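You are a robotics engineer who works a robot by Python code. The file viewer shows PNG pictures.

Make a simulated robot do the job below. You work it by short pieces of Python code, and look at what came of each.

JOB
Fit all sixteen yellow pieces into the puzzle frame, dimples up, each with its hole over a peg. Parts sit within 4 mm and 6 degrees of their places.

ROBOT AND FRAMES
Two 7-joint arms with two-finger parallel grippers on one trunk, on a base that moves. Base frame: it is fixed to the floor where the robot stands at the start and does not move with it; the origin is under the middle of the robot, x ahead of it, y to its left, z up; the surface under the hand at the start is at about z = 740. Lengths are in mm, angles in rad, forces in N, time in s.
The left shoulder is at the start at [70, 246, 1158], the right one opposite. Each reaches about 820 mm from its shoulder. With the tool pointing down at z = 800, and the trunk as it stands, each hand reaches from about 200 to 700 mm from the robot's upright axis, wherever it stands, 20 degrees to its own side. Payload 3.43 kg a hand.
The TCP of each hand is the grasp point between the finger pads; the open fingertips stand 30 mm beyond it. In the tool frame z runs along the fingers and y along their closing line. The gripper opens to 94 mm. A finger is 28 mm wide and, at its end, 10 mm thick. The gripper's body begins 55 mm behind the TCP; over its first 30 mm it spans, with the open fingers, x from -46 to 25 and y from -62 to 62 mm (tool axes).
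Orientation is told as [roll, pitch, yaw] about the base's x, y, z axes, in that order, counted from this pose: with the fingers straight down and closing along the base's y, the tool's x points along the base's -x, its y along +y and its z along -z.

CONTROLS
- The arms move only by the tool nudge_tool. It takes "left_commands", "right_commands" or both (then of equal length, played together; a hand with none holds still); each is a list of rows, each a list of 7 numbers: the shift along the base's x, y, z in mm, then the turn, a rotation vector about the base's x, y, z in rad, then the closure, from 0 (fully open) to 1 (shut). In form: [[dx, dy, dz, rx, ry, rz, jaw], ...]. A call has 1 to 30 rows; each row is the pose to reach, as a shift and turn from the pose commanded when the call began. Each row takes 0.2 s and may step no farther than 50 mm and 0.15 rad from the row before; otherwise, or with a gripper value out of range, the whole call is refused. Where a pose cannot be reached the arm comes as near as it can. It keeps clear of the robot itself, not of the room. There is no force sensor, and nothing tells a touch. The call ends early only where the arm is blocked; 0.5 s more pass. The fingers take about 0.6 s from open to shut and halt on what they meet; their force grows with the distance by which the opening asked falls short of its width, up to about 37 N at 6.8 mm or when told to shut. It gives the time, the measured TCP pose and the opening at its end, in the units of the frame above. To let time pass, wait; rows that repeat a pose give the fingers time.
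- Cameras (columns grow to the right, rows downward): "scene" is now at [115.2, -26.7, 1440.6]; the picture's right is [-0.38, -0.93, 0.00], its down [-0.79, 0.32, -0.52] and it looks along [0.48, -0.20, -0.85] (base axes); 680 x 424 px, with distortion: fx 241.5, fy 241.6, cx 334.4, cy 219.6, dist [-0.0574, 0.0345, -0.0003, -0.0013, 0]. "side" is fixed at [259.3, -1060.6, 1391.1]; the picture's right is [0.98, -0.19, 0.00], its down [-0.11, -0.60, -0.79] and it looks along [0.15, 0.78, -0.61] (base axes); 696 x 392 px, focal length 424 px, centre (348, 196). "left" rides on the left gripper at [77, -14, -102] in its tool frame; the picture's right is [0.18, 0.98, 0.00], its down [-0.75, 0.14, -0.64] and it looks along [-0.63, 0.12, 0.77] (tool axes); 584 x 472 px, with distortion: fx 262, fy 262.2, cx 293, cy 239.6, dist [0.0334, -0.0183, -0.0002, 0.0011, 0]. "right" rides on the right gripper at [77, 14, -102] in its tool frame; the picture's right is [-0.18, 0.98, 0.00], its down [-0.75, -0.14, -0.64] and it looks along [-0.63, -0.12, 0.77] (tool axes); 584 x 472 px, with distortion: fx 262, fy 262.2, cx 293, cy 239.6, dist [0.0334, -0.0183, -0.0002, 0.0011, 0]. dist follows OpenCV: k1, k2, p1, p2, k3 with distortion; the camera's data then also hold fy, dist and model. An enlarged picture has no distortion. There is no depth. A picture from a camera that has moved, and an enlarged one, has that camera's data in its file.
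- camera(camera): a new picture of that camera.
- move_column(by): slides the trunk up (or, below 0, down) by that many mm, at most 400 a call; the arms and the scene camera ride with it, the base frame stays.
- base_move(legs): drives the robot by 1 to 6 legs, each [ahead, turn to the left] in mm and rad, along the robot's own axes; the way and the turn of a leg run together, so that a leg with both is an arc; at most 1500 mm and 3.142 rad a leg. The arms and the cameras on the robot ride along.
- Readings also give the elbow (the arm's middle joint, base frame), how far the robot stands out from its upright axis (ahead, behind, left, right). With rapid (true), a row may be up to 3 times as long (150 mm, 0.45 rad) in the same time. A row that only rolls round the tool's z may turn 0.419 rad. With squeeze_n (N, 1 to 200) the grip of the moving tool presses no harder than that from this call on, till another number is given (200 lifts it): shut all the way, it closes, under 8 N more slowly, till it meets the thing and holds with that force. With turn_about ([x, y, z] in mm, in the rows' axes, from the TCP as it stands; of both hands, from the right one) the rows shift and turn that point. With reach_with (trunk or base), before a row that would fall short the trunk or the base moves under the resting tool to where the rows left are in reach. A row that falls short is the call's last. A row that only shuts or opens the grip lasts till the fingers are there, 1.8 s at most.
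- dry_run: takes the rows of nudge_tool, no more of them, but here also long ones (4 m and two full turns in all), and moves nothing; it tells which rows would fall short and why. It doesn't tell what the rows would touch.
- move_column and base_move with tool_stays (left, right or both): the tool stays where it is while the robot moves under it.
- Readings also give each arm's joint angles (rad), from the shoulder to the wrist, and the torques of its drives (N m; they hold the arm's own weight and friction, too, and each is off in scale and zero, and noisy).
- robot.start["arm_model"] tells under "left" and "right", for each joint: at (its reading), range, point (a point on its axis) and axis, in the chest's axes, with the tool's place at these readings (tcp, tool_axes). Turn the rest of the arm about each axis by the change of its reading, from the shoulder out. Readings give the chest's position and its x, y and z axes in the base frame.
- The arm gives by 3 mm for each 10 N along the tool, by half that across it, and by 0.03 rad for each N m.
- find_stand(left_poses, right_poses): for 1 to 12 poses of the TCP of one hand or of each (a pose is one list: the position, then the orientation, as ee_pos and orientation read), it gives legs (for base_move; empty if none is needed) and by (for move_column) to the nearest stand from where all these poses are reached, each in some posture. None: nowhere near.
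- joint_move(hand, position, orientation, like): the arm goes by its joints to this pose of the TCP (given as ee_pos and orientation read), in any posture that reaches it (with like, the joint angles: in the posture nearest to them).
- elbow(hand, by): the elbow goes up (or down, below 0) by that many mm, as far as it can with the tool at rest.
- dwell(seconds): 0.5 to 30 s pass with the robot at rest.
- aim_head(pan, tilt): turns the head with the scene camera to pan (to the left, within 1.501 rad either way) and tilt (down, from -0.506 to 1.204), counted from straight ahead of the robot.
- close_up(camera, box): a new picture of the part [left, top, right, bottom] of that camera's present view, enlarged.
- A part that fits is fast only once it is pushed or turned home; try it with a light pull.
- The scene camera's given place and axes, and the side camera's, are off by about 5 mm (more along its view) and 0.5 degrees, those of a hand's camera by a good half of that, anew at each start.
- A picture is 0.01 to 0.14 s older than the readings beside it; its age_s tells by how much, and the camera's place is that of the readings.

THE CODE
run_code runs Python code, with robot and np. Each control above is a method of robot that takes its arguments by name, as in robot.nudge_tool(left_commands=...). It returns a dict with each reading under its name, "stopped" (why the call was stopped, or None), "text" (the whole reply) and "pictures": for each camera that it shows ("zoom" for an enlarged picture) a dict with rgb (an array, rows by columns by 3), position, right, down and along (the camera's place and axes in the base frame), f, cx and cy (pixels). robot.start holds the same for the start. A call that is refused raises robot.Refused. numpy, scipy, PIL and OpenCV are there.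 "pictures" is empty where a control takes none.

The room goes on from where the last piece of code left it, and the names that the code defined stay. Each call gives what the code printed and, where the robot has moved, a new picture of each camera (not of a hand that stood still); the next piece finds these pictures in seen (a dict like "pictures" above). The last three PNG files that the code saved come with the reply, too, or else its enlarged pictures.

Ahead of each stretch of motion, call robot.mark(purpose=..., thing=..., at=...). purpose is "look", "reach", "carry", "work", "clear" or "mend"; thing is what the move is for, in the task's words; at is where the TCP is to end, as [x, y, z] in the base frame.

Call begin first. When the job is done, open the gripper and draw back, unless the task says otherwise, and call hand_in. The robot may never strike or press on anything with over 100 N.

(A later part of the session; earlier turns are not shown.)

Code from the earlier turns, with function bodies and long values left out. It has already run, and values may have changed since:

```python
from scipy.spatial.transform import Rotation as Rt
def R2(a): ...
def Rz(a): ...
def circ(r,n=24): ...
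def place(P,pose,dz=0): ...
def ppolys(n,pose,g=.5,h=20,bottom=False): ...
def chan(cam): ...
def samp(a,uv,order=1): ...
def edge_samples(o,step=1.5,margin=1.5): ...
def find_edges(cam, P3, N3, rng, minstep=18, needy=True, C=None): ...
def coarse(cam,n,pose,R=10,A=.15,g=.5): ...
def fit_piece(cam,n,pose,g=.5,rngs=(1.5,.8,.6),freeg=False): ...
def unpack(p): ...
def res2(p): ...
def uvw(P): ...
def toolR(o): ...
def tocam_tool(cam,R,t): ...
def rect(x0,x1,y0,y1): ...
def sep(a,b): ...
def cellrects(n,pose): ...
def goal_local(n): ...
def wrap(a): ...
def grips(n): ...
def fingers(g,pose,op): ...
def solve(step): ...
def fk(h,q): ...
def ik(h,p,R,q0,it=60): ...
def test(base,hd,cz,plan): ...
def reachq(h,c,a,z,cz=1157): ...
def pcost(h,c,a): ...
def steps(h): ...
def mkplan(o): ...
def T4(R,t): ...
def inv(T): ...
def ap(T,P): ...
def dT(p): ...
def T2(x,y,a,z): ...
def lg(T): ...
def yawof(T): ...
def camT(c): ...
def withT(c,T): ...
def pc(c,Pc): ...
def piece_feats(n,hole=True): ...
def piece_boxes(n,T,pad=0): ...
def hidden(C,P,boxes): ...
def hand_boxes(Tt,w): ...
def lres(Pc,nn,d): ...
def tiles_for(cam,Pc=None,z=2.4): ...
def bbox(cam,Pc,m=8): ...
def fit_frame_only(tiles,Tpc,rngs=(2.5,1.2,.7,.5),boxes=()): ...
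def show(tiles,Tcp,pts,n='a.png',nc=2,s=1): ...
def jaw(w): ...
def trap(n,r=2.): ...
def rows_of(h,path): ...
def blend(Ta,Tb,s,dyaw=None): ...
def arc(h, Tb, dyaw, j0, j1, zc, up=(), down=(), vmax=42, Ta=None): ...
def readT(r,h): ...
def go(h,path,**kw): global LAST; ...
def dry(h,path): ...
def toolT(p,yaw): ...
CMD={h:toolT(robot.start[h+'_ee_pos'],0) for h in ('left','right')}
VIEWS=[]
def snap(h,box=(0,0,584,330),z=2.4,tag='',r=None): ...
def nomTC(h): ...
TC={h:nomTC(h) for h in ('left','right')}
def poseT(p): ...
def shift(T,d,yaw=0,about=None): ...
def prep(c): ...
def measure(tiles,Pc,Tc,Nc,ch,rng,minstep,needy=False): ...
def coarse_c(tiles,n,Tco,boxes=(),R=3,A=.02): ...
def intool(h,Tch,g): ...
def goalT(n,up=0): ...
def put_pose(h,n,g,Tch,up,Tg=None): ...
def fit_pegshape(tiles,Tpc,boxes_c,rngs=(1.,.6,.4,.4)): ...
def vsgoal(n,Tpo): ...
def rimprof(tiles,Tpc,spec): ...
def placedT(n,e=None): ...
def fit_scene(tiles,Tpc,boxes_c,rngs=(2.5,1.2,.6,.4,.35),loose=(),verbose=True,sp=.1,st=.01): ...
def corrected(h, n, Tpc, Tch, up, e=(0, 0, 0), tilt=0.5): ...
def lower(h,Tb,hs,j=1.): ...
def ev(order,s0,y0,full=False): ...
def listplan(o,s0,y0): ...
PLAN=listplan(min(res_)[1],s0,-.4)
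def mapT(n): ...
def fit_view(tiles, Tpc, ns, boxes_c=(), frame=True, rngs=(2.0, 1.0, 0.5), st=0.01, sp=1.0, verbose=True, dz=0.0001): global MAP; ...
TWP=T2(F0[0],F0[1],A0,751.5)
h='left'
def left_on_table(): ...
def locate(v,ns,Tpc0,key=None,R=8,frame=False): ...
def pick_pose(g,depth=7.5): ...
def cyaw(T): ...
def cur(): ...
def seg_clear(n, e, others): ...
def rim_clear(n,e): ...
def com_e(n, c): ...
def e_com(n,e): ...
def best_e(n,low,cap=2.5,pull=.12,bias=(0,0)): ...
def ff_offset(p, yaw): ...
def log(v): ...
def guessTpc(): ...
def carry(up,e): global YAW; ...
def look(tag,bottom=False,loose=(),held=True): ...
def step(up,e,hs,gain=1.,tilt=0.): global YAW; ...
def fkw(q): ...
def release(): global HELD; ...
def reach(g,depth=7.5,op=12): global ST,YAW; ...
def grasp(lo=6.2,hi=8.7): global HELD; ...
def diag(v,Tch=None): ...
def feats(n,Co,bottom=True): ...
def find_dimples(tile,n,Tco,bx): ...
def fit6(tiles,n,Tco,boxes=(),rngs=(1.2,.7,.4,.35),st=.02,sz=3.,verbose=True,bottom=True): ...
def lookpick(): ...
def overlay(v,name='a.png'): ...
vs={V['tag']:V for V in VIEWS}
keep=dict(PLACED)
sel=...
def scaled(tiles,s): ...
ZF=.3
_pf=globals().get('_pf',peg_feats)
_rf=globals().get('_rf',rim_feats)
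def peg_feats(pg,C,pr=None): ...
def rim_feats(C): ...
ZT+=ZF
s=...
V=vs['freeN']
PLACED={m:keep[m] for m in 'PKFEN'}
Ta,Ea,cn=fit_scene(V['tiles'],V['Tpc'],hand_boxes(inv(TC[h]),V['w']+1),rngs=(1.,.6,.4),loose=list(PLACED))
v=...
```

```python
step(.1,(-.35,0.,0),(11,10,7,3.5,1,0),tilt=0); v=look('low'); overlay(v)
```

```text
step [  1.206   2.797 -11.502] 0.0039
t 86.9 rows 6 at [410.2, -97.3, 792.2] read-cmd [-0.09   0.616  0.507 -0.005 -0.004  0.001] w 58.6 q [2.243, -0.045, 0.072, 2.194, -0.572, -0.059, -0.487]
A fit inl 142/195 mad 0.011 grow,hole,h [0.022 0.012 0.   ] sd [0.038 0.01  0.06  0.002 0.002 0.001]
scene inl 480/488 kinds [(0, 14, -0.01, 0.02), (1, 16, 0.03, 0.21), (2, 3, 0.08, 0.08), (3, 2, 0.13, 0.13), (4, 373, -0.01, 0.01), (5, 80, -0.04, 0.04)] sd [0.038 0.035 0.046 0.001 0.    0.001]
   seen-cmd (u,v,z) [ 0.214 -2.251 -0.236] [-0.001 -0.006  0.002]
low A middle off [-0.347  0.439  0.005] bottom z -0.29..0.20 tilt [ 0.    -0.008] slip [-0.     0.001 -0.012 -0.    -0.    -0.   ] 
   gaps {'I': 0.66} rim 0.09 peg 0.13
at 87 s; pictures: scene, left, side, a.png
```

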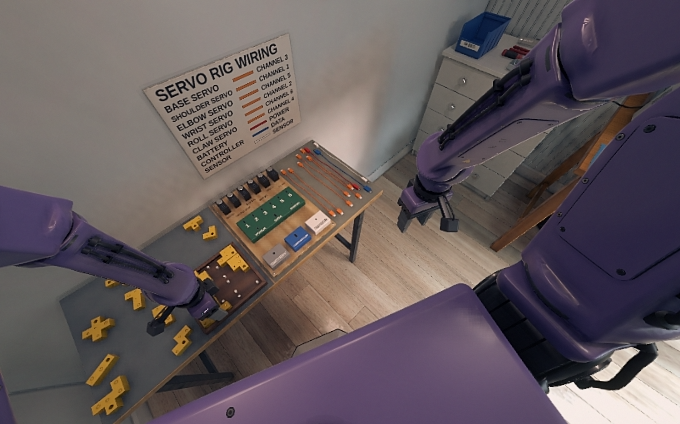

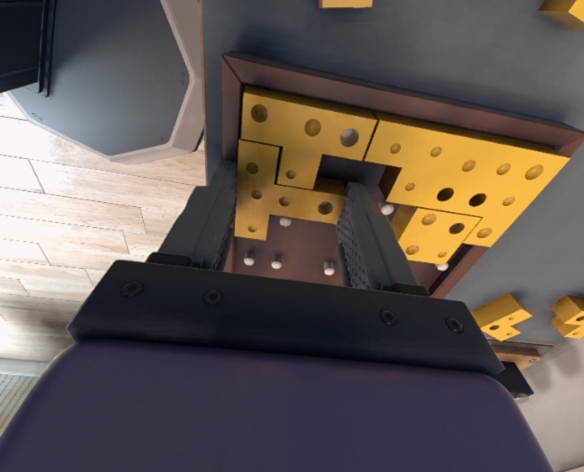

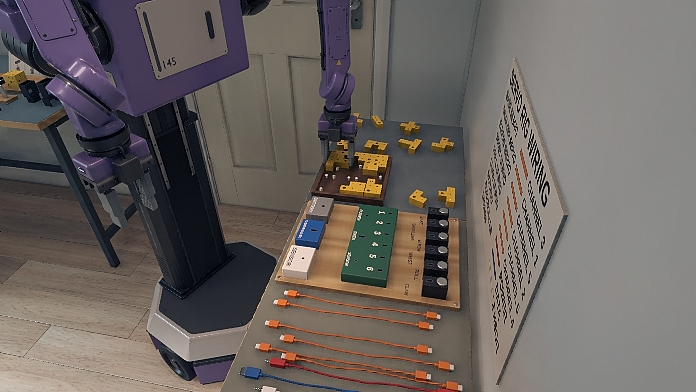

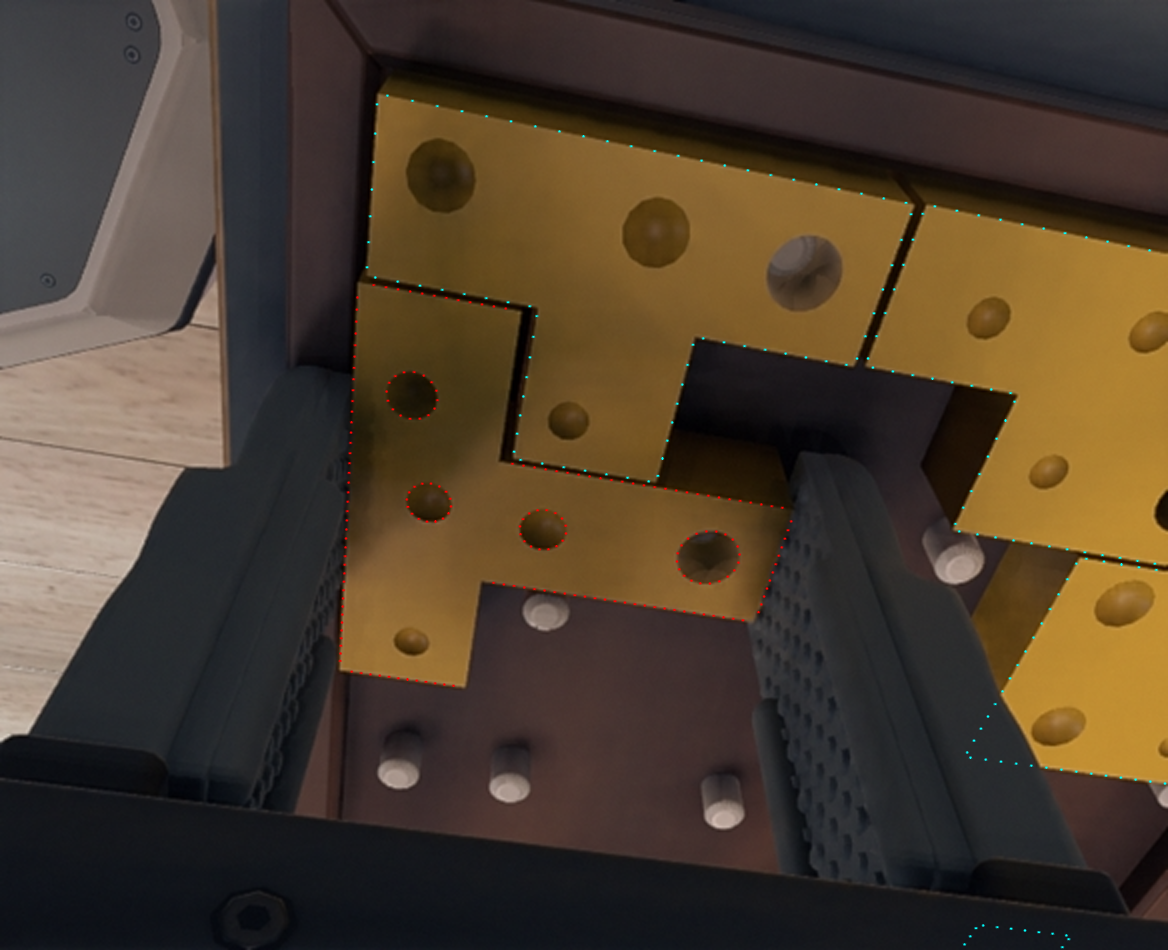

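```python
if release():
    reach(PLAN[6],depth=7.8); ok=grasp(); print(ok)
    if ok:
        print('low target',e_com('O',best_e('O',True)))
        carry(12,(1.9,-1.7,0)); v=look('hover',bottom=True); overlay(v)
```

```text
t 87.4 rows 1 at [410.3, -97.4, 791.9] read-cmd [ 0.01   0.516  0.207 -0.005 -0.004  0.001] w 65.4 q [2.243, -0.045, 0.073, 2.192, -0.572, -0.059, -0.487]
A fit inl 201/221 mad 0.008 grow,hole,h [0.038 0.014 0.   ] sd [0.028 0.006 0.041 0.001 0.001 0.   ]
scene inl 481/487 kinds [(0, 13, -0.01, 0.01), (1, 15, 0.11, 0.14), (2, 3, 0.11, 0.11), (3, 2, 0.14, 0.14), (4, 374, -0.01, 0.01), (5, 80, -0.04, 0.05)] sd [0.037 0.035 0.044 0.001 0.    0.001]
   seen-cmd (u,v,z) [ 0.3   -2.362 -0.404] [-0.001 -0.005  0.002]
free A middle off [-0.365  0.405  0.004] bottom z -0.33..-0.18 tilt [ 0.002 -0.001] slip [-0.032  0.011 -0.156 -0.006  0.002 -0.001] 
   gaps {'I': 0.68} rim 0.09 peg 0.16
placed A [-0.408  0.509  0.005] 152
t 91.6 rows 19 at [455.1, -5.7, 780.0] read-cmd [-1.144  0.108  0.486  0.004  0.    -0.002] w 51.1 q [2.22, 0.211, -0.155, 2.241, 0.108, 0.045, 0.195]
O fit inl 187/187 mad 0.008 grow,hole,h [ 0.015  0.003 -0.027] sd [0.029 0.016 0.06  0.001 0.001 0.001]
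grip centre in tool [-0.225  0.024 21.674] yaw,tilts [ 0.003  0.003 -0.001]
   seen-cmd (u,v,z) [ 0.426 -1.185 -0.341] [ 0.001 -0.002 -0.002]
   dimples 3 of 3
t 92.4 rows 1 at [457.0, -6.1, 779.5] read-cmd [ 0.756 -0.292 -0.014  0.004  0.    -0.002] w 38.0 q [2.222, 0.211, -0.155, 2.241, 0.11, 0.045, 0.195]
O fit inl 207/235 mad 0.008 grow,hole,h [0.017 0.007 0.009] sd [0.025 0.014 0.055 0.002 0.001 0.001]
grip centre in tool [-0.076  0.037 21.373] yaw,tilts [ 0.001  0.003 -0.   ]
True
low target [0.166 0.002 0.007]
t 96.7 rows 20 at [386.2, -140.1, 802.4] read-cmd [ 1.119  0.174 -0.137 -0.002 -0.008  0.   ] w 38.0 q [2.272, -0.126, 0.185, 2.147, -0.475, -0.154, -0.41]
O fit inl 210/235 mad 0.010 grow,hole,h [ 0.014  0.002 -0.006] sd [0.027 0.015 0.059 0.002 0.001 0.001]
scene inl 682/695 kinds [(0, 102, 0.02, 0.04), (1, 35, -0.04, 0.04), (2, 17, 0.03, 0.03), (3, 19, 0.05, 0.05), (4, 430, -0.01, 0.02), (5, 92, -0.02, 0.03)] sd [0.019 0.019 0.027 0.    0.    0.   ]
   moved {'I': array([ 0.126,  0.074, -0.001]), 'A': array([ 0.13 ,  0.069, -0.001])} {'P': 0, 'K': 124, 'F': 73, 'E': 84, 'N': 22, 'I': 58, 'A': 161}
   seen-cmd (u,v,z) [ 0.784 -1.92  -0.623] [-0.    -0.006  0.001]
hover O middle off [ 2.373 -2.058  0.002] bottom z 11.16..11.66 tilt [ 0.004 -0.006] slip [ 0.003 -0.013 -0.019 -0.     0.001  0.001] 
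   gaps {'A': 3.53} rim 2.95 peg -2.33
at 97 s; pictures: scene, left, side, b.png, a.png
```

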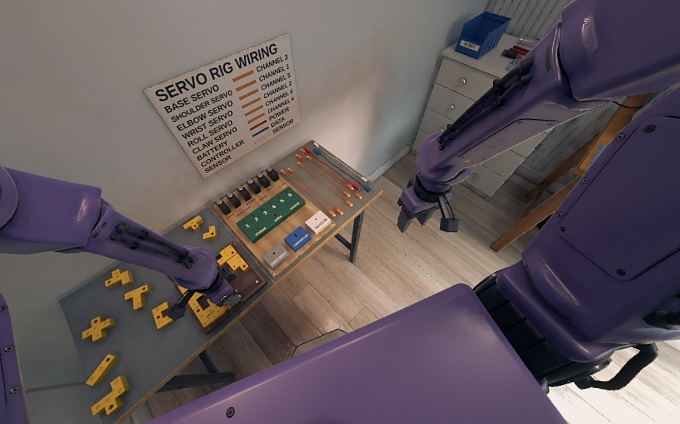

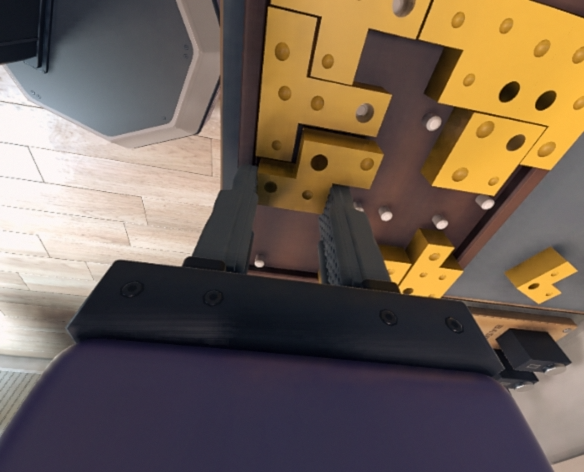

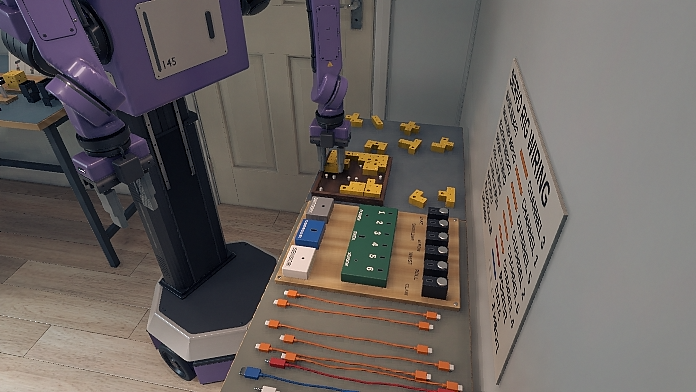

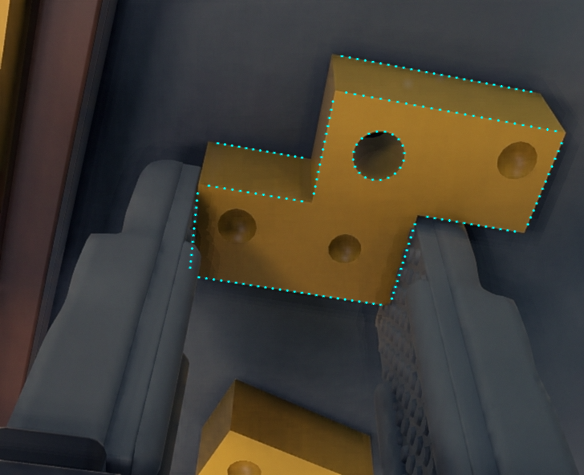

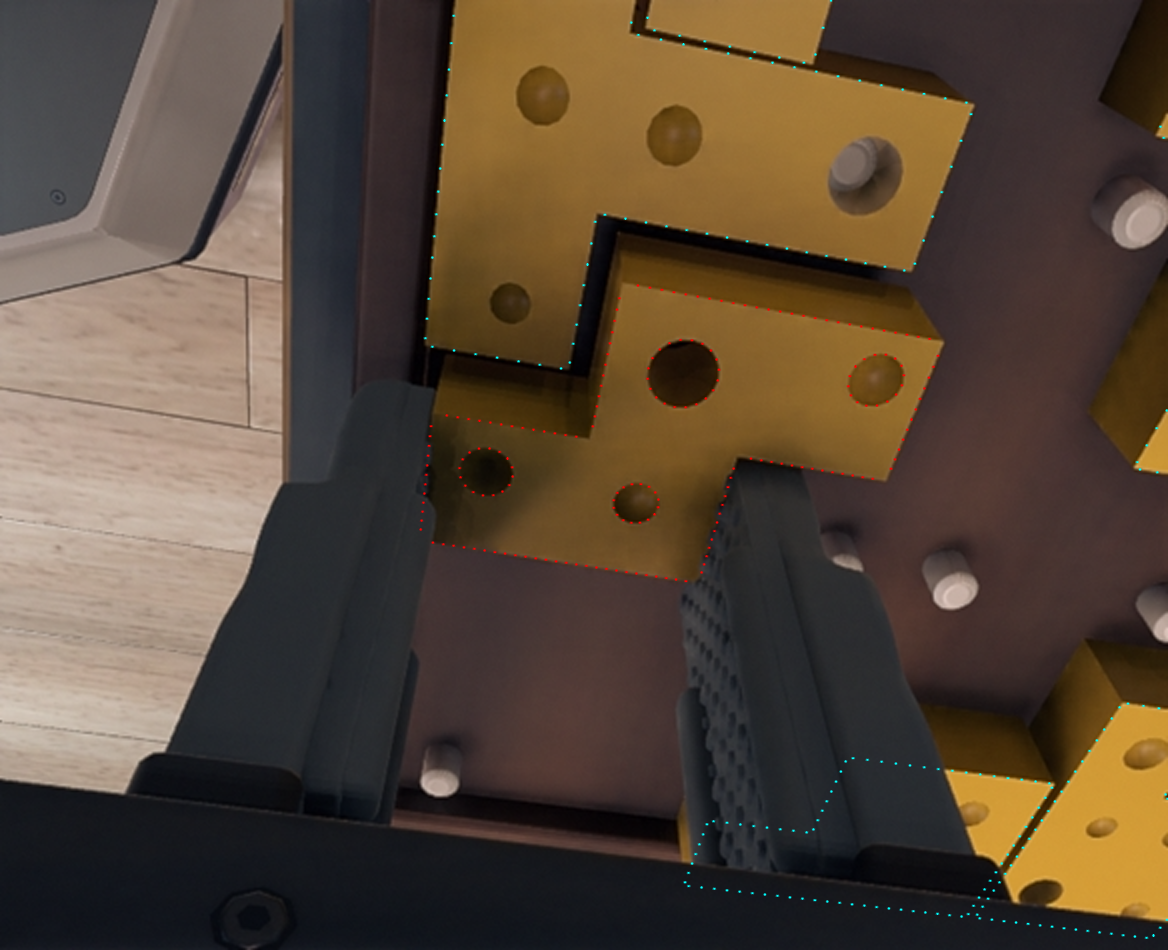

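```python
step(.1,(-.15,.15,0),(11,10,7,3.5,1,0),tilt=.5); v=look('low'); overlay(v)
```

```text
step [ -2.442   2.284 -11.251] -0.0015
t 98.3 rows 6 at [383.8, -136.6, 790.4] read-cmd [ 0.145  0.65  -0.886 -0.007 -0.001  0.002] w 38.0 q [2.236, -0.133, 0.173, 2.138, -0.487, -0.117, -0.419]
O fit inl 171/196 mad 0.008 grow,hole,h [ 0.023 -0.006  0.   ] sd [0.029 0.016 0.062 0.002 0.001 0.001]
scene inl 650/670 kinds [(0, 123, 0.02, 0.04), (1, 31, 0.03, 0.14), (2, 9, 0.07, 0.07), (3, 16, 0.09, 0.09), (4, 393, -0.01, 0.02), (5, 98, -0.01, 0.02)] sd [0.017 0.016 0.023 0.    0.    0.   ]
   seen-cmd (u,v,z) [ 0.402 -1.489 -0.202] [-0.005 -0.003  0.002]
low O middle off [-0.655  0.432  0.001] bottom z 0.31..0.51 tilt [-0.004  0.001] slip [-0.007  0.012 -0.02  -0.001 -0.001 -0.001] 
   gaps {'A': 0.57} rim -0.07 peg 0.01
at 98 s; pictures: scene, left, side, a.png
```

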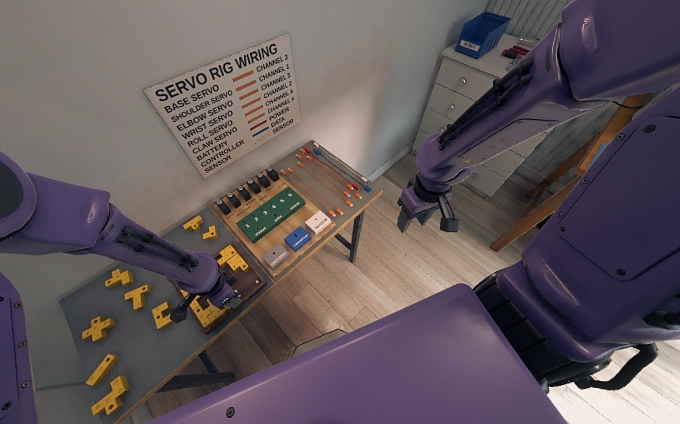

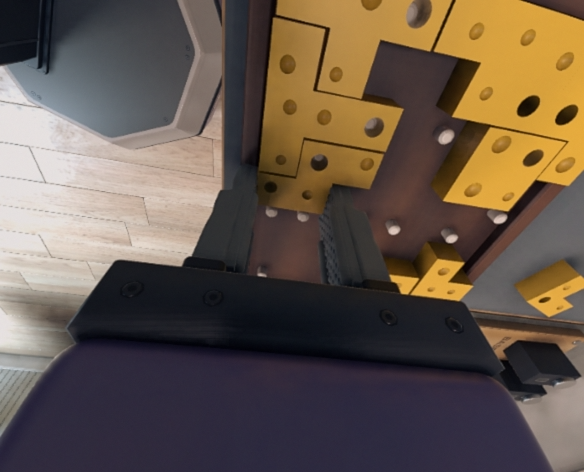

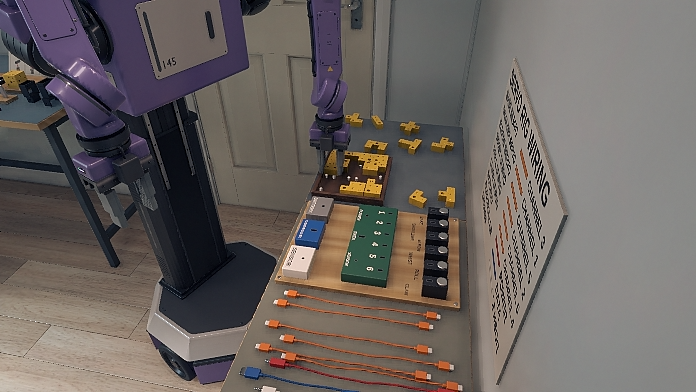

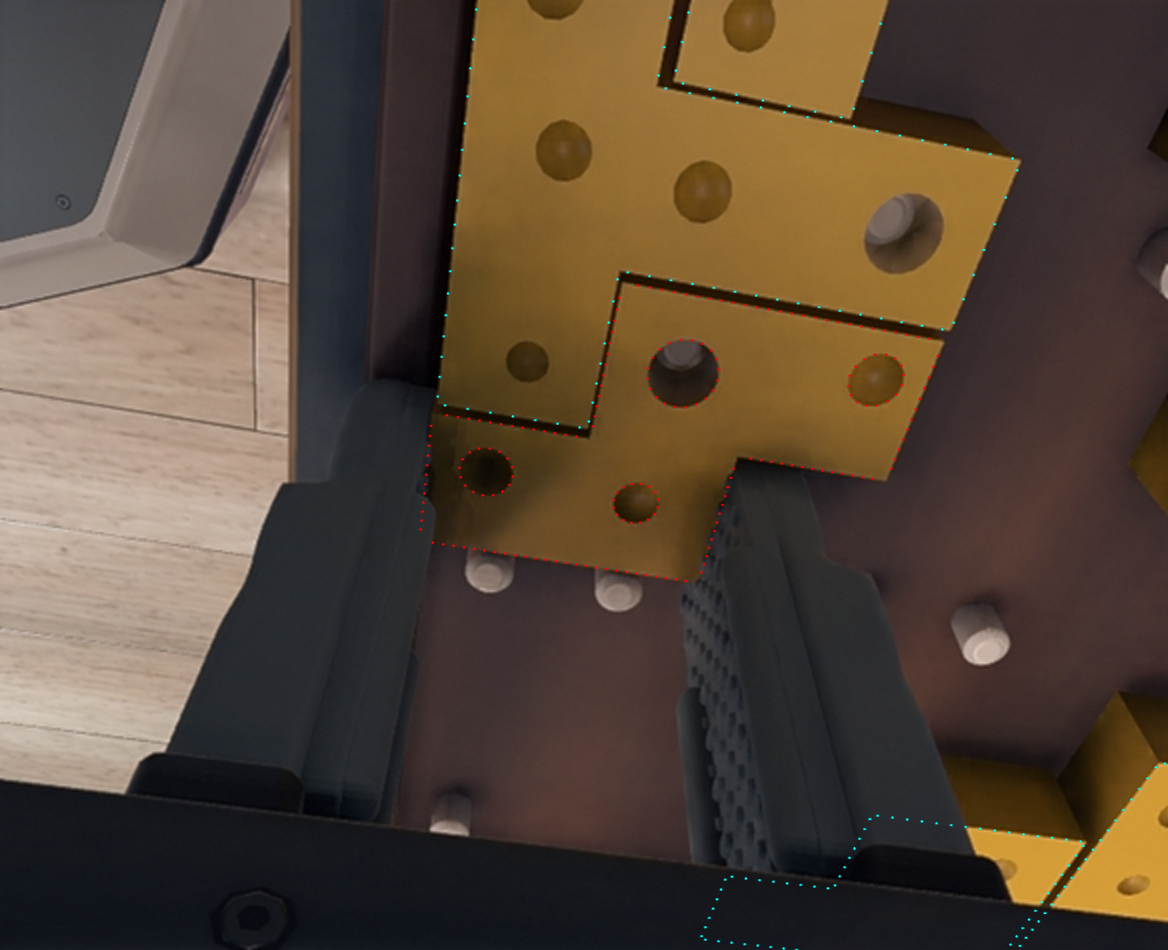

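```python
if release():
    reach(PLAN[7],depth=7.6); ok=grasp(); print(ok)
    if ok:
        print('low target',e_com('H',best_e('H',True)))
        carry(12,(2.1,-1.9,0)); v=look('hover',bottom=True); overlay(v)
```

```text
t 98.9 rows 1 at [383.8, -136.9, 790.2] read-cmd [ 0.145  0.35  -1.086 -0.004 -0.001 -0.   ] w 44.9 q [2.236, -0.131, 0.173, 2.136, -0.487, -0.12, -0.419]
O fit inl 196/196 mad 0.007 grow,hole,h [ 0.027 -0.004  0.   ] sd [0.023 0.014 0.047 0.001 0.001 0.001]
scene inl 629/657 kinds [(0, 114, 0.02, 0.04), (1, 31, 0.07, 0.19), (2, 9, 0.07, 0.07), (3, 16, 0.1, 0.1), (4, 390, -0.02, 0.02), (5, 97, -0.01, 0.02)] sd [0.017 0.016 0.023 0.    0.    0.   ]
   seen-cmd (u,v,z) [ 0.52  -1.709 -0.361] [-0.004 -0.002  0.003]
free O middle off [-0.679  0.219  0.001] bottom z -0.19..-0.16 tilt [-0.  0.] slip [ 0.049 -0.116 -0.389  0.001  0.003 -0.001] 
   gaps {'A': 0.57} rim -0.10 peg 0.08
placed O [-0.735  0.302  0.001] 148
t 102.2 rows 15 at [570.8, -266.0, 780.8] read-cmd [ 0.711  0.054  1.063  0.001 -0.004 -0.005] w 50.7 q [1.845, -0.023, 0.084, 1.15, 0.089, -0.812, 0.318]
H fit inl 111/148 mad 0.007 grow,hole,h [0.    0.012 0.043] sd [0.073 0.012 0.111 0.002 0.002 0.001]
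grip centre in tool [ 0.477  0.19  22.775] yaw,tilts [ 0.006  0.001 -0.001]
   seen-cmd (u,v,z) [ 0.917 -1.541  0.538] [ 0.001 -0.001 -0.005]
   dimples 1 of 2
t 103.1 rows 1 at [570.6, -265.2, 779.7] read-cmd [ 0.511  0.854 -0.037 -0.001 -0.005 -0.005] w 38.3 q [1.847, -0.021, 0.084, 1.154, 0.087, -0.806, 0.316]
H fit inl 96/164 mad 0.011 grow,hole,h [0.002 0.021 0.14 ] sd [0.108 0.019 0.164 0.003 0.003 0.002]
grip centre in tool [ 0.668  0.131 22.554] yaw,tilts [ 0.008 -0.    -0.001]
True
low target [0. 0. 0.]
t 107.8 rows 22 at [497.3, -185.4, 804.3] read-cmd [ 0.94   0.251  0.727  0.001 -0.002 -0.   ] w 38.3 q [2.15, -0.23, -0.08, 1.754, 0.597, -0.501, 1.806]
H fit inl 104/164 mad 0.012 grow,hole,h [-0.003  0.019  0.194] sd [0.117 0.02  0.178 0.004 0.003 0.003]
scene inl 617/675 kinds [(0, 156, 0.01, 0.06), (1, 48, -0.18, 0.3), (2, 16, 0.1, 0.1), (3, 16, -0.02, 0.02), (4, 379, -0.01, 0.01), (5, 60, -0.02, 0.03)] sd [0.018 0.014 0.035 0.001 0.    0.   ]
   moved {'P': array([ 0.123, -0.018,  0.001]), 'N': array([0.129, 0.022, 0.001])} {'P': 149, 'K': 3, 'F': 0, 'E': 0, 'N': 140, 'I': 0, 'A': 31, 'O': 114}
   seen-cmd (u,v,z) [ 0.565 -0.173 -0.156] [ 0.003 -0.     0.001]
hover H middle off [ 2.128 -0.988 -0.005] bottom z 11.41..11.90 tilt [ 0.003 -0.01 ] slip [-0.065 -0.014  0.027 -0.009  0.    -0.006] 
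   gaps {'K': 2.33, 'F': 2.25} rim -1.67 peg -1.53
at 108 s; pictures: scene, left, side, b.png, a.png
```

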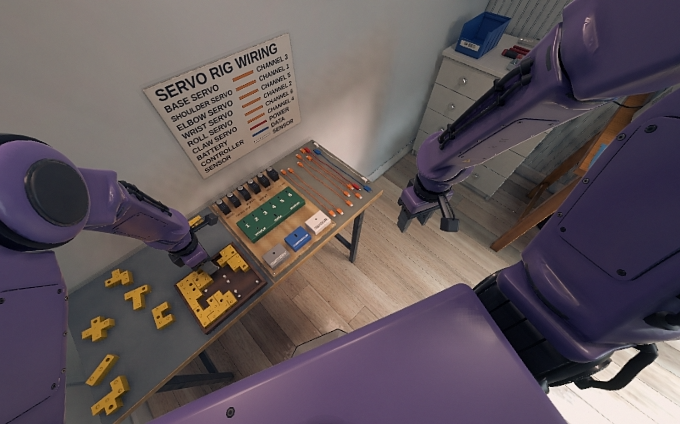

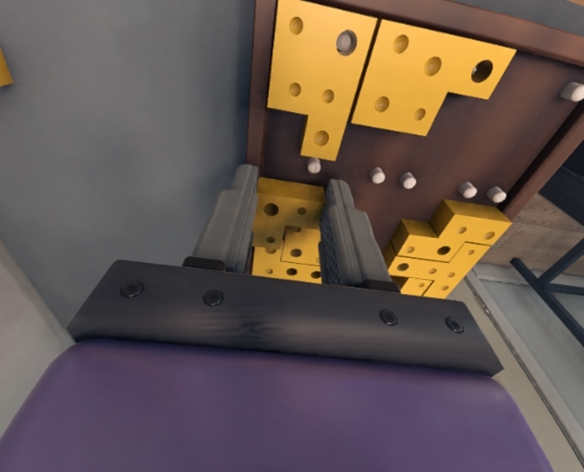

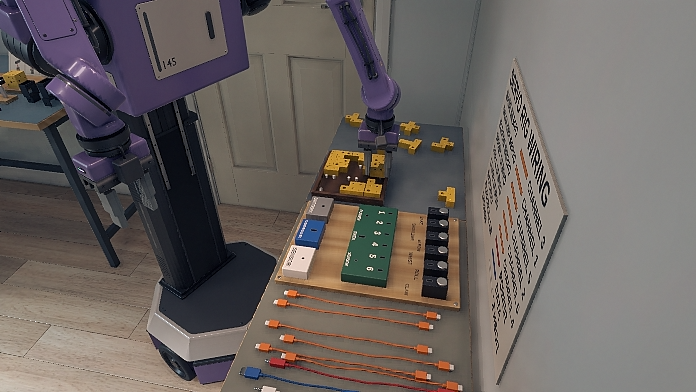

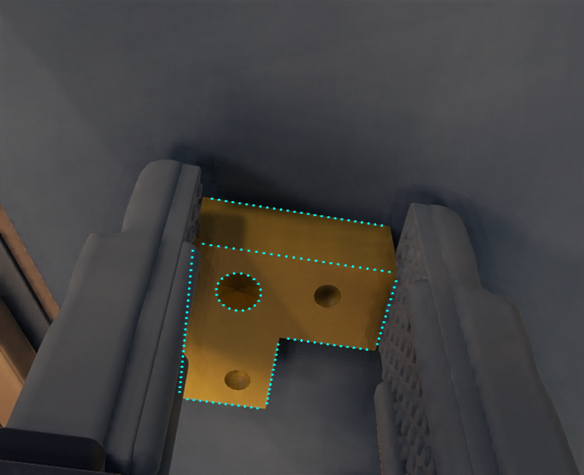

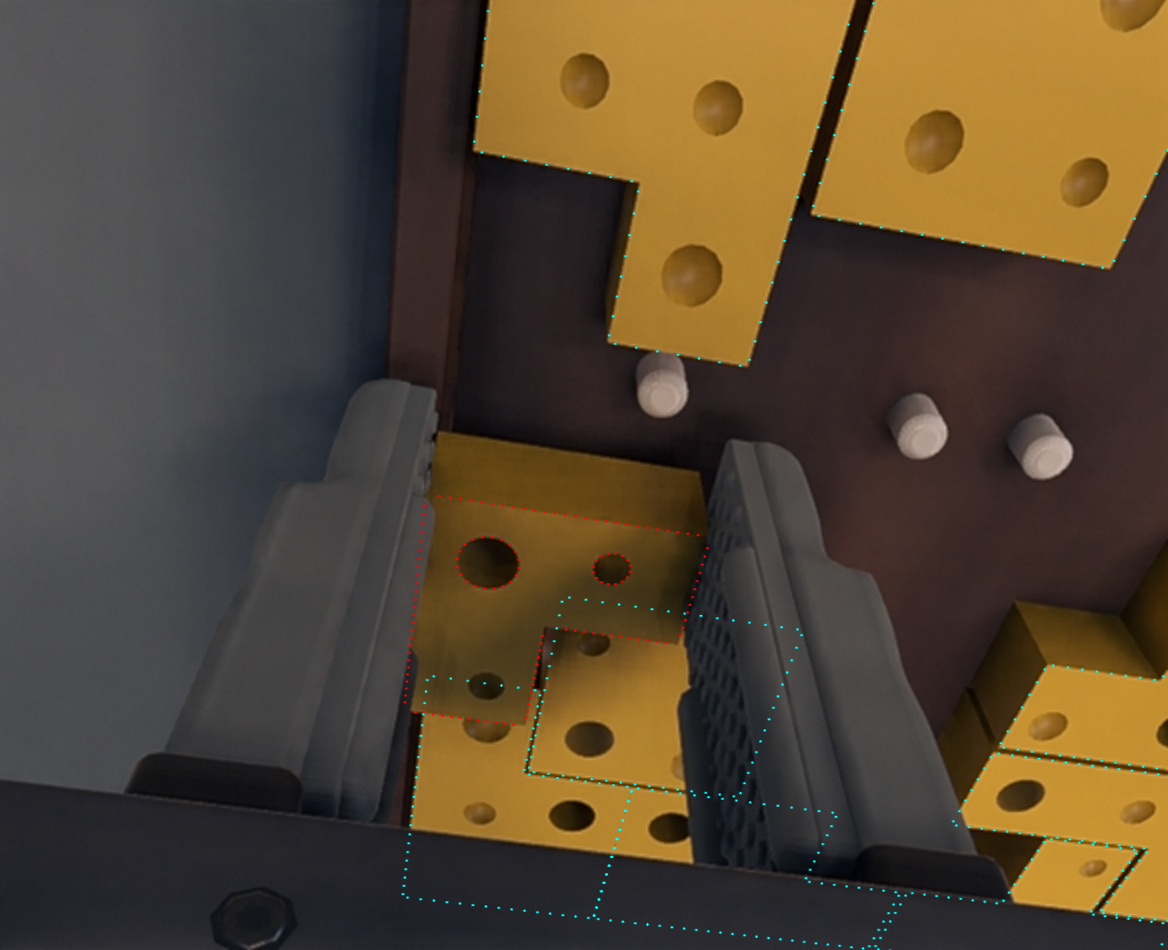

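```python
step(.0,(.3,.3,0),(11.2,10.2,7,3.5,1,0),tilt=.5); v=look('low'); overlay(v)
```

```text
step [ -1.586   1.325 -11.642] 0.0052
t 109.4 rows 6 at [496.5, -183.4, 792.2] read-cmd [ 1.125  0.434  0.27  -0.001  0.001 -0.005] w 38.3 q [2.115, -0.216, -0.079, 1.738, 0.595, -0.483, 1.791]
H fit inl 78/138 mad 0.008 grow,hole,h [-0.002  0.018  0.   ] sd [0.123 0.023 0.185 0.004 0.003 0.002]
scene inl 569/610 kinds [(0, 145, 0.01, 0.06), (1, 41, 0.19, 0.28), (2, 14, 0.15, 0.15), (3, 13, 0.02, 0.06), (4, 352, -0.01, 0.01), (5, 45, -0.01, 0.03)] sd [0.019 0.015 0.036 0.001 0.    0.   ]
   seen-cmd (u,v,z) [ 1.02  -0.317 -0.177] [-0.001  0.001 -0.004]
low H middle off [ 0.64   0.147 -0.   ] bottom z -0.25..-0.08 tilt [0.002 0.003] slip [ 0.12   0.022 -0.163  0.007 -0.005  0.004] 
   gaps {'K': 1.3, 'F': 1.08} rim -0.07 peg 0.15
at 109 s; pictures: scene, left, side, a.png
```

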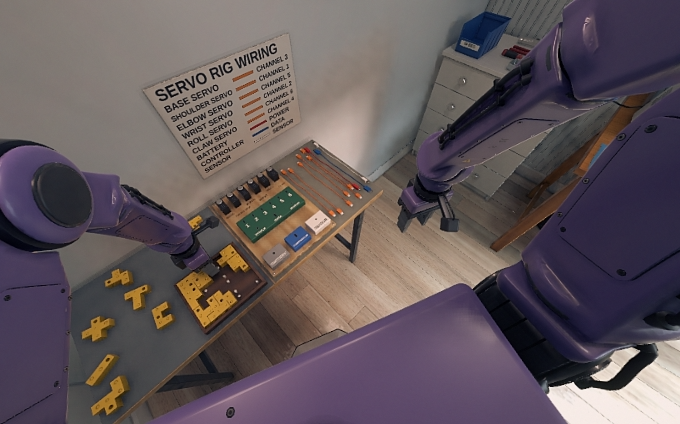

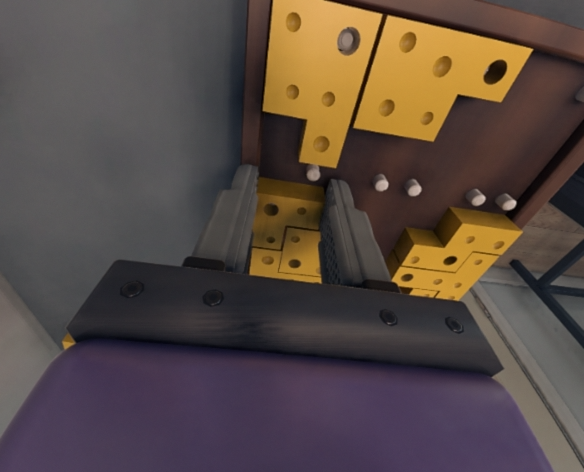

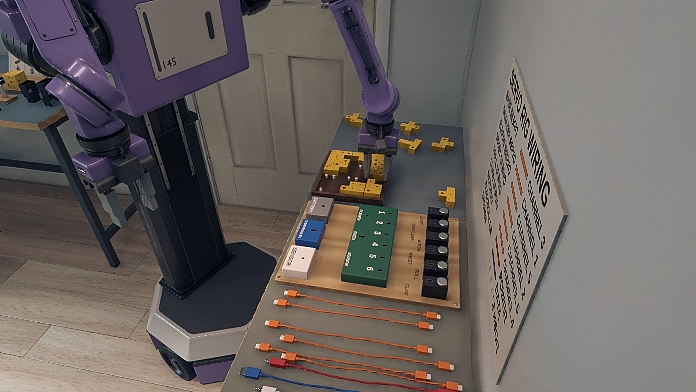

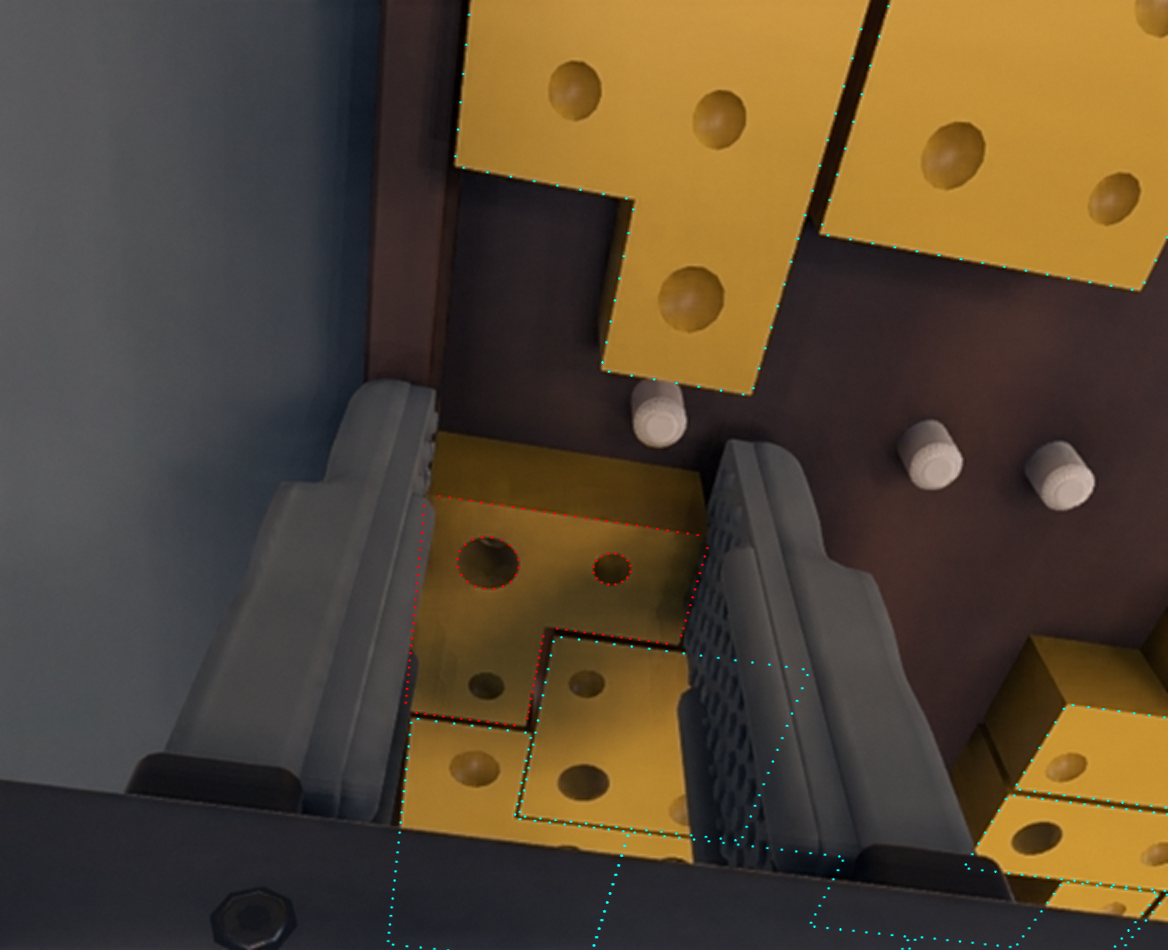

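```python
if release():
    reach(PLAN[8],depth=7.6); ok=grasp(); print(ok)
    if ok:
        print('low target',e_com('J',best_e('J',True)))
        carry(12,(0.6,-1.7,0)); v=look('hover',bottom=True); overlay(v)
```

```text
t 110.0 rows 1 at [496.7, -183.5, 792.0] read-cmd [ 1.325  0.334  0.07  -0.001  0.001 -0.005] w 45.6 q [2.114, -0.216, -0.079, 1.737, 0.595, -0.483, 1.792]
H fit inl 108/138 mad 0.011 grow,hole,h [0.01  0.014 0.   ] sd [0.071 0.013 0.11  0.002 0.002 0.001]
scene inl 566/610 kinds [(0, 145, 0.01, 0.06), (1, 41, 0.25, 0.27), (2, 14, 0.15, 0.15), (3, 13, 0.04, 0.07), (4, 352, -0.01, 0.01), (5, 45, -0.01, 0.03)] sd [0.019 0.015 0.036 0.001 0.    0.   ]
   seen-cmd (u,v,z) [ 1.233 -0.398 -0.322] [-0.     0.001 -0.004]
free H middle off [ 0.717 -0.146 -0.002] bottom z -0.08..0.07 tilt [0.004 0.   ] slip [-0.261  0.185  0.295 -0.003 -0.001 -0.002] 
   gaps {'K': 1.56, 'F': 1.39} rim -0.17 peg 0.08
placed H [ 0.728 -0.231 -0.002] 92
t 113.4 rows 15 at [574.3, 132.4, 780.9] read-cmd [ 0.487  0.726  1.129 -0.001  0.003 -0.002] w 31.2 q [2.278, 0.56, -0.529, 1.96, 0.489, -0.25, 1.34]
J fit inl 79/95 mad 0.006 grow,hole,h [ 0.001  0.005 -0.182] sd [0.034 0.125 0.283 0.004 0.004 0.001]
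grip centre in tool [ 0.226 -1.097 22.336] yaw,tilts [-0.001 -0.001 -0.   ]
   seen-cmd (u,v,z) [-0.715 -0.912  0.065] [-0.001 -0.    -0.   ]
   dimples 2 of 2
t 114.5 rows 1 at [574.8, 132.2, 780.4] read-cmd [ 0.987  0.526  0.629 -0.003  0.003 -0.002] w 18.7 q [2.274, 0.562, -0.527, 1.958, 0.489, -0.251, 1.342]
J fit inl 78/127 mad 0.011 grow,hole,h [0.006 0.007 0.07 ] sd [0.03  0.105 0.226 0.003 0.004 0.001]
grip centre in tool [-0.039  0.019 21.771] yaw,tilts [-0.002 -0.005 -0.001]
True
low target [ 0.105 -0.038  0.   ]
left hand would fall short: row 25, 26, 27, 28, 29, 30 (row 25: the arm would meet the robot's body; short by 5.0 mm and 2.147 rad; another posture of the arm reaches the last pose; with reach_with the robot looks for a place from which the rows are in reach)
Traceback (most recent call last):
  File "code59", line 6, in <module>
    carry(12,(0.6,-1.7,0)); v=look('hover',bottom=True); overlay(v)
    ~~~~~^^^^^^^^^^^^^^^^^
RuntimeError: reach
at 115 s; pictures: scene, left, side, b.png
```

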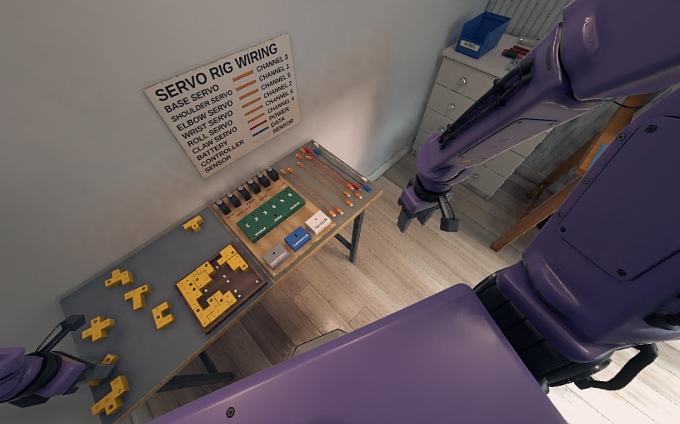

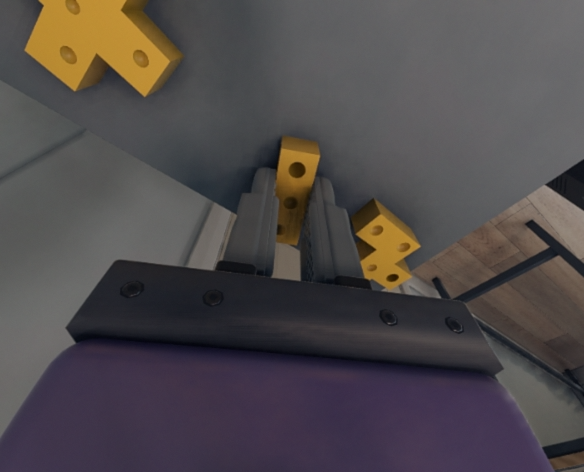

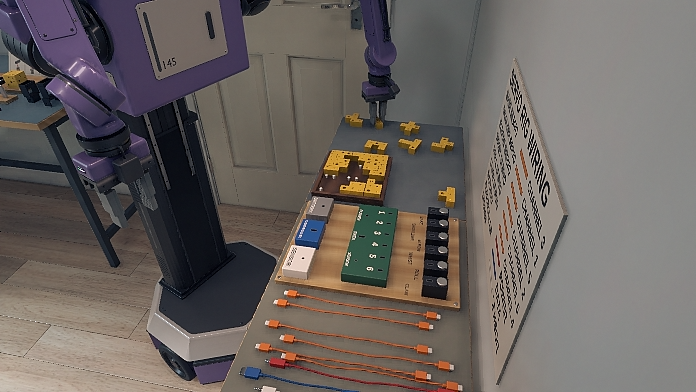

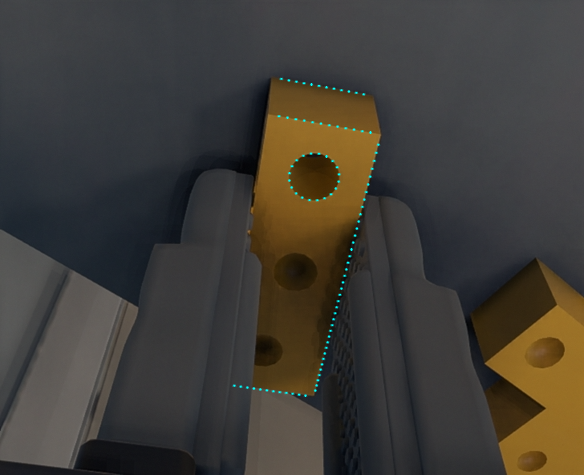

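```python
def rows_of(h,path):
    T0=CMD[h]; out=[]; prev=np.zeros(3)
    for T,j in path:
        rv=Rt.from_matrix(T[:3,:3]@T0[:3,:3].T).as_rotvec(); a=np.linalg.norm(rv)
        if a>1e-6:
            alt=rv*(a-2*np.pi)/a
            if np.linalg.norm(alt-prev)<np.linalg.norm(rv-prev): rv=alt
        prev=rv; out.append([*map(float,T[:3,3]-T0[:3,3]),*map(float,rv),float(j)])
    return out
carry(12,(0.6,-1.7,0)); v=look('hover',bottom=True); overlay(v)
```

```text
t 121.9 rows 33 at [360.6, -166.7, 802.7] read-cmd [-1.439  1.004 -0.335  0.002 -0.005 -0.   ] w 18.7 q [2.246, -0.103, 0.3, 2.098, -0.784, -0.269, 0.003]
J fit inl 74/127 mad 0.011 grow,hole,h [-0.001  0.009  0.093] sd [0.03  0.099 0.217 0.003 0.005 0.001]
scene inl 677/709 kinds [(0, 126, 0.02, 0.04), (1, 28, -0.23, 0.23), (2, 5, 0.1, 0.1), (3, 9, 0.09, 0.09), (4, 471, -0.02, 0.02), (5, 70, -0.01, 0.02)] sd [0.017 0.012 0.027 0.001 0.    0.   ]
   moved {'P': array([-0.122,  0.075, -0.   ])} {'P': 62, 'K': 79, 'F': 0, 'E': 29, 'N': 83, 'I': 0, 'A': 85, 'O': 110, 'H': 93}
   seen-cmd (u,v,z) [ 0.537 -2.55   0.032] [ 0.002 -0.002  0.001]
hover J middle off [ 0.644 -2.565  0.002] bottom z 12.23..12.29 tilt [-0.001 -0.   ] slip [ 0.041 -0.101  0.225 -0.003 -0.     0.001] 
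   gaps {'O': 3.83} rim 1.16 peg -1.83
at 122 s; pictures: scene, left, side, a.png
```

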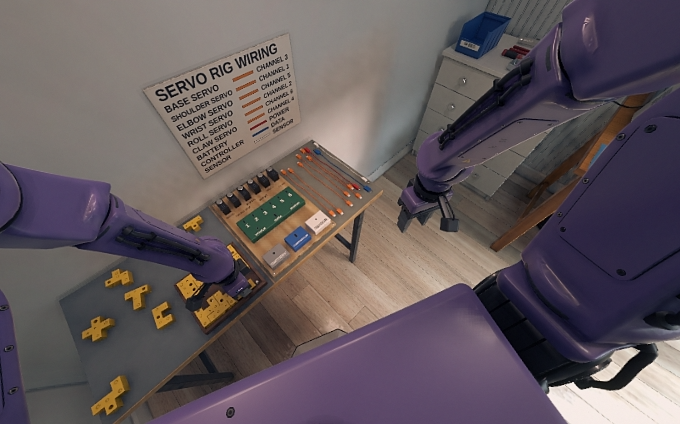

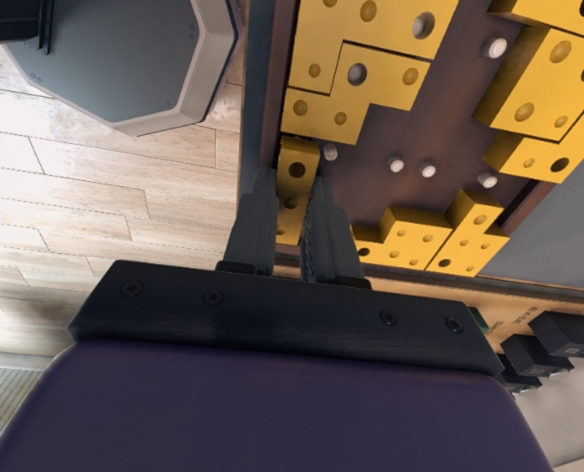

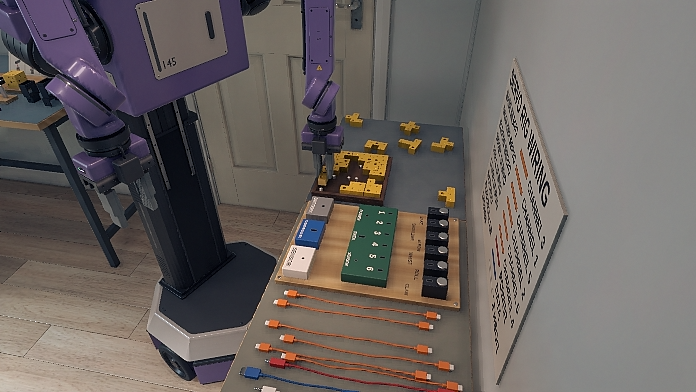

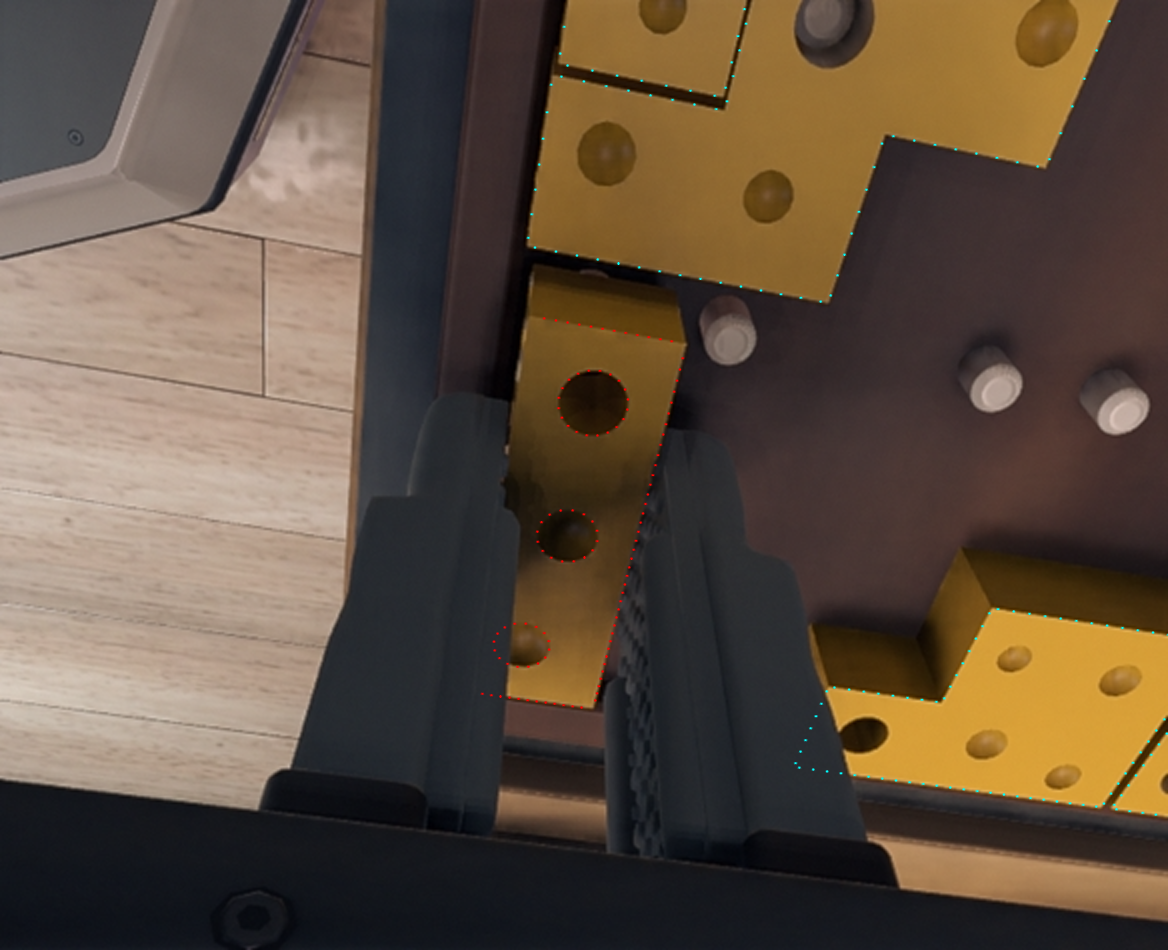

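```python
step(.0,(-.3,.1,0),(11.2,10.2,7,3.5,1,0),tilt=0); v=look('low'); overlay(v)
```

```text
step [ -0.944   2.664 -12.264] -0.0022
t 123.4 rows 6 at [362.5, -166.2, 791.4] read-cmd [ 0.355 -1.32   0.629  0.003 -0.004  0.002] w 18.7 q [2.213, -0.131, 0.278, 2.084, -0.798, -0.227, 0.002]
J fit inl 64/115 mad 0.017 grow,hole,h [0.    0.003 0.   ] sd [0.037 0.121 0.266 0.003 0.005 0.001]
scene inl 602/612 kinds [(0, 123, 0.01, 0.04), (1, 10, 0.07, 0.07), (2, 5, 0.09, 0.09), (3, 8, 0.1, 0.1), (4, 412, -0.01, 0.01), (5, 54, 0.0, 0.02)] sd [0.02  0.013 0.027 0.001 0.    0.   ]
   seen-cmd (u,v,z) [ 0.544 -2.703  0.213] [ 0.003 -0.002  0.004]
low J middle off [-0.268 -0.075  0.002] bottom z 0.06..0.20 tilt [-0.002 -0.001] slip [-0.014  0.028 -0.098  0.002 -0.    -0.   ] 
   gaps {'O': 1.32} rim 0.25 peg 0.48
at 123 s; pictures: scene, left, side, a.png
```

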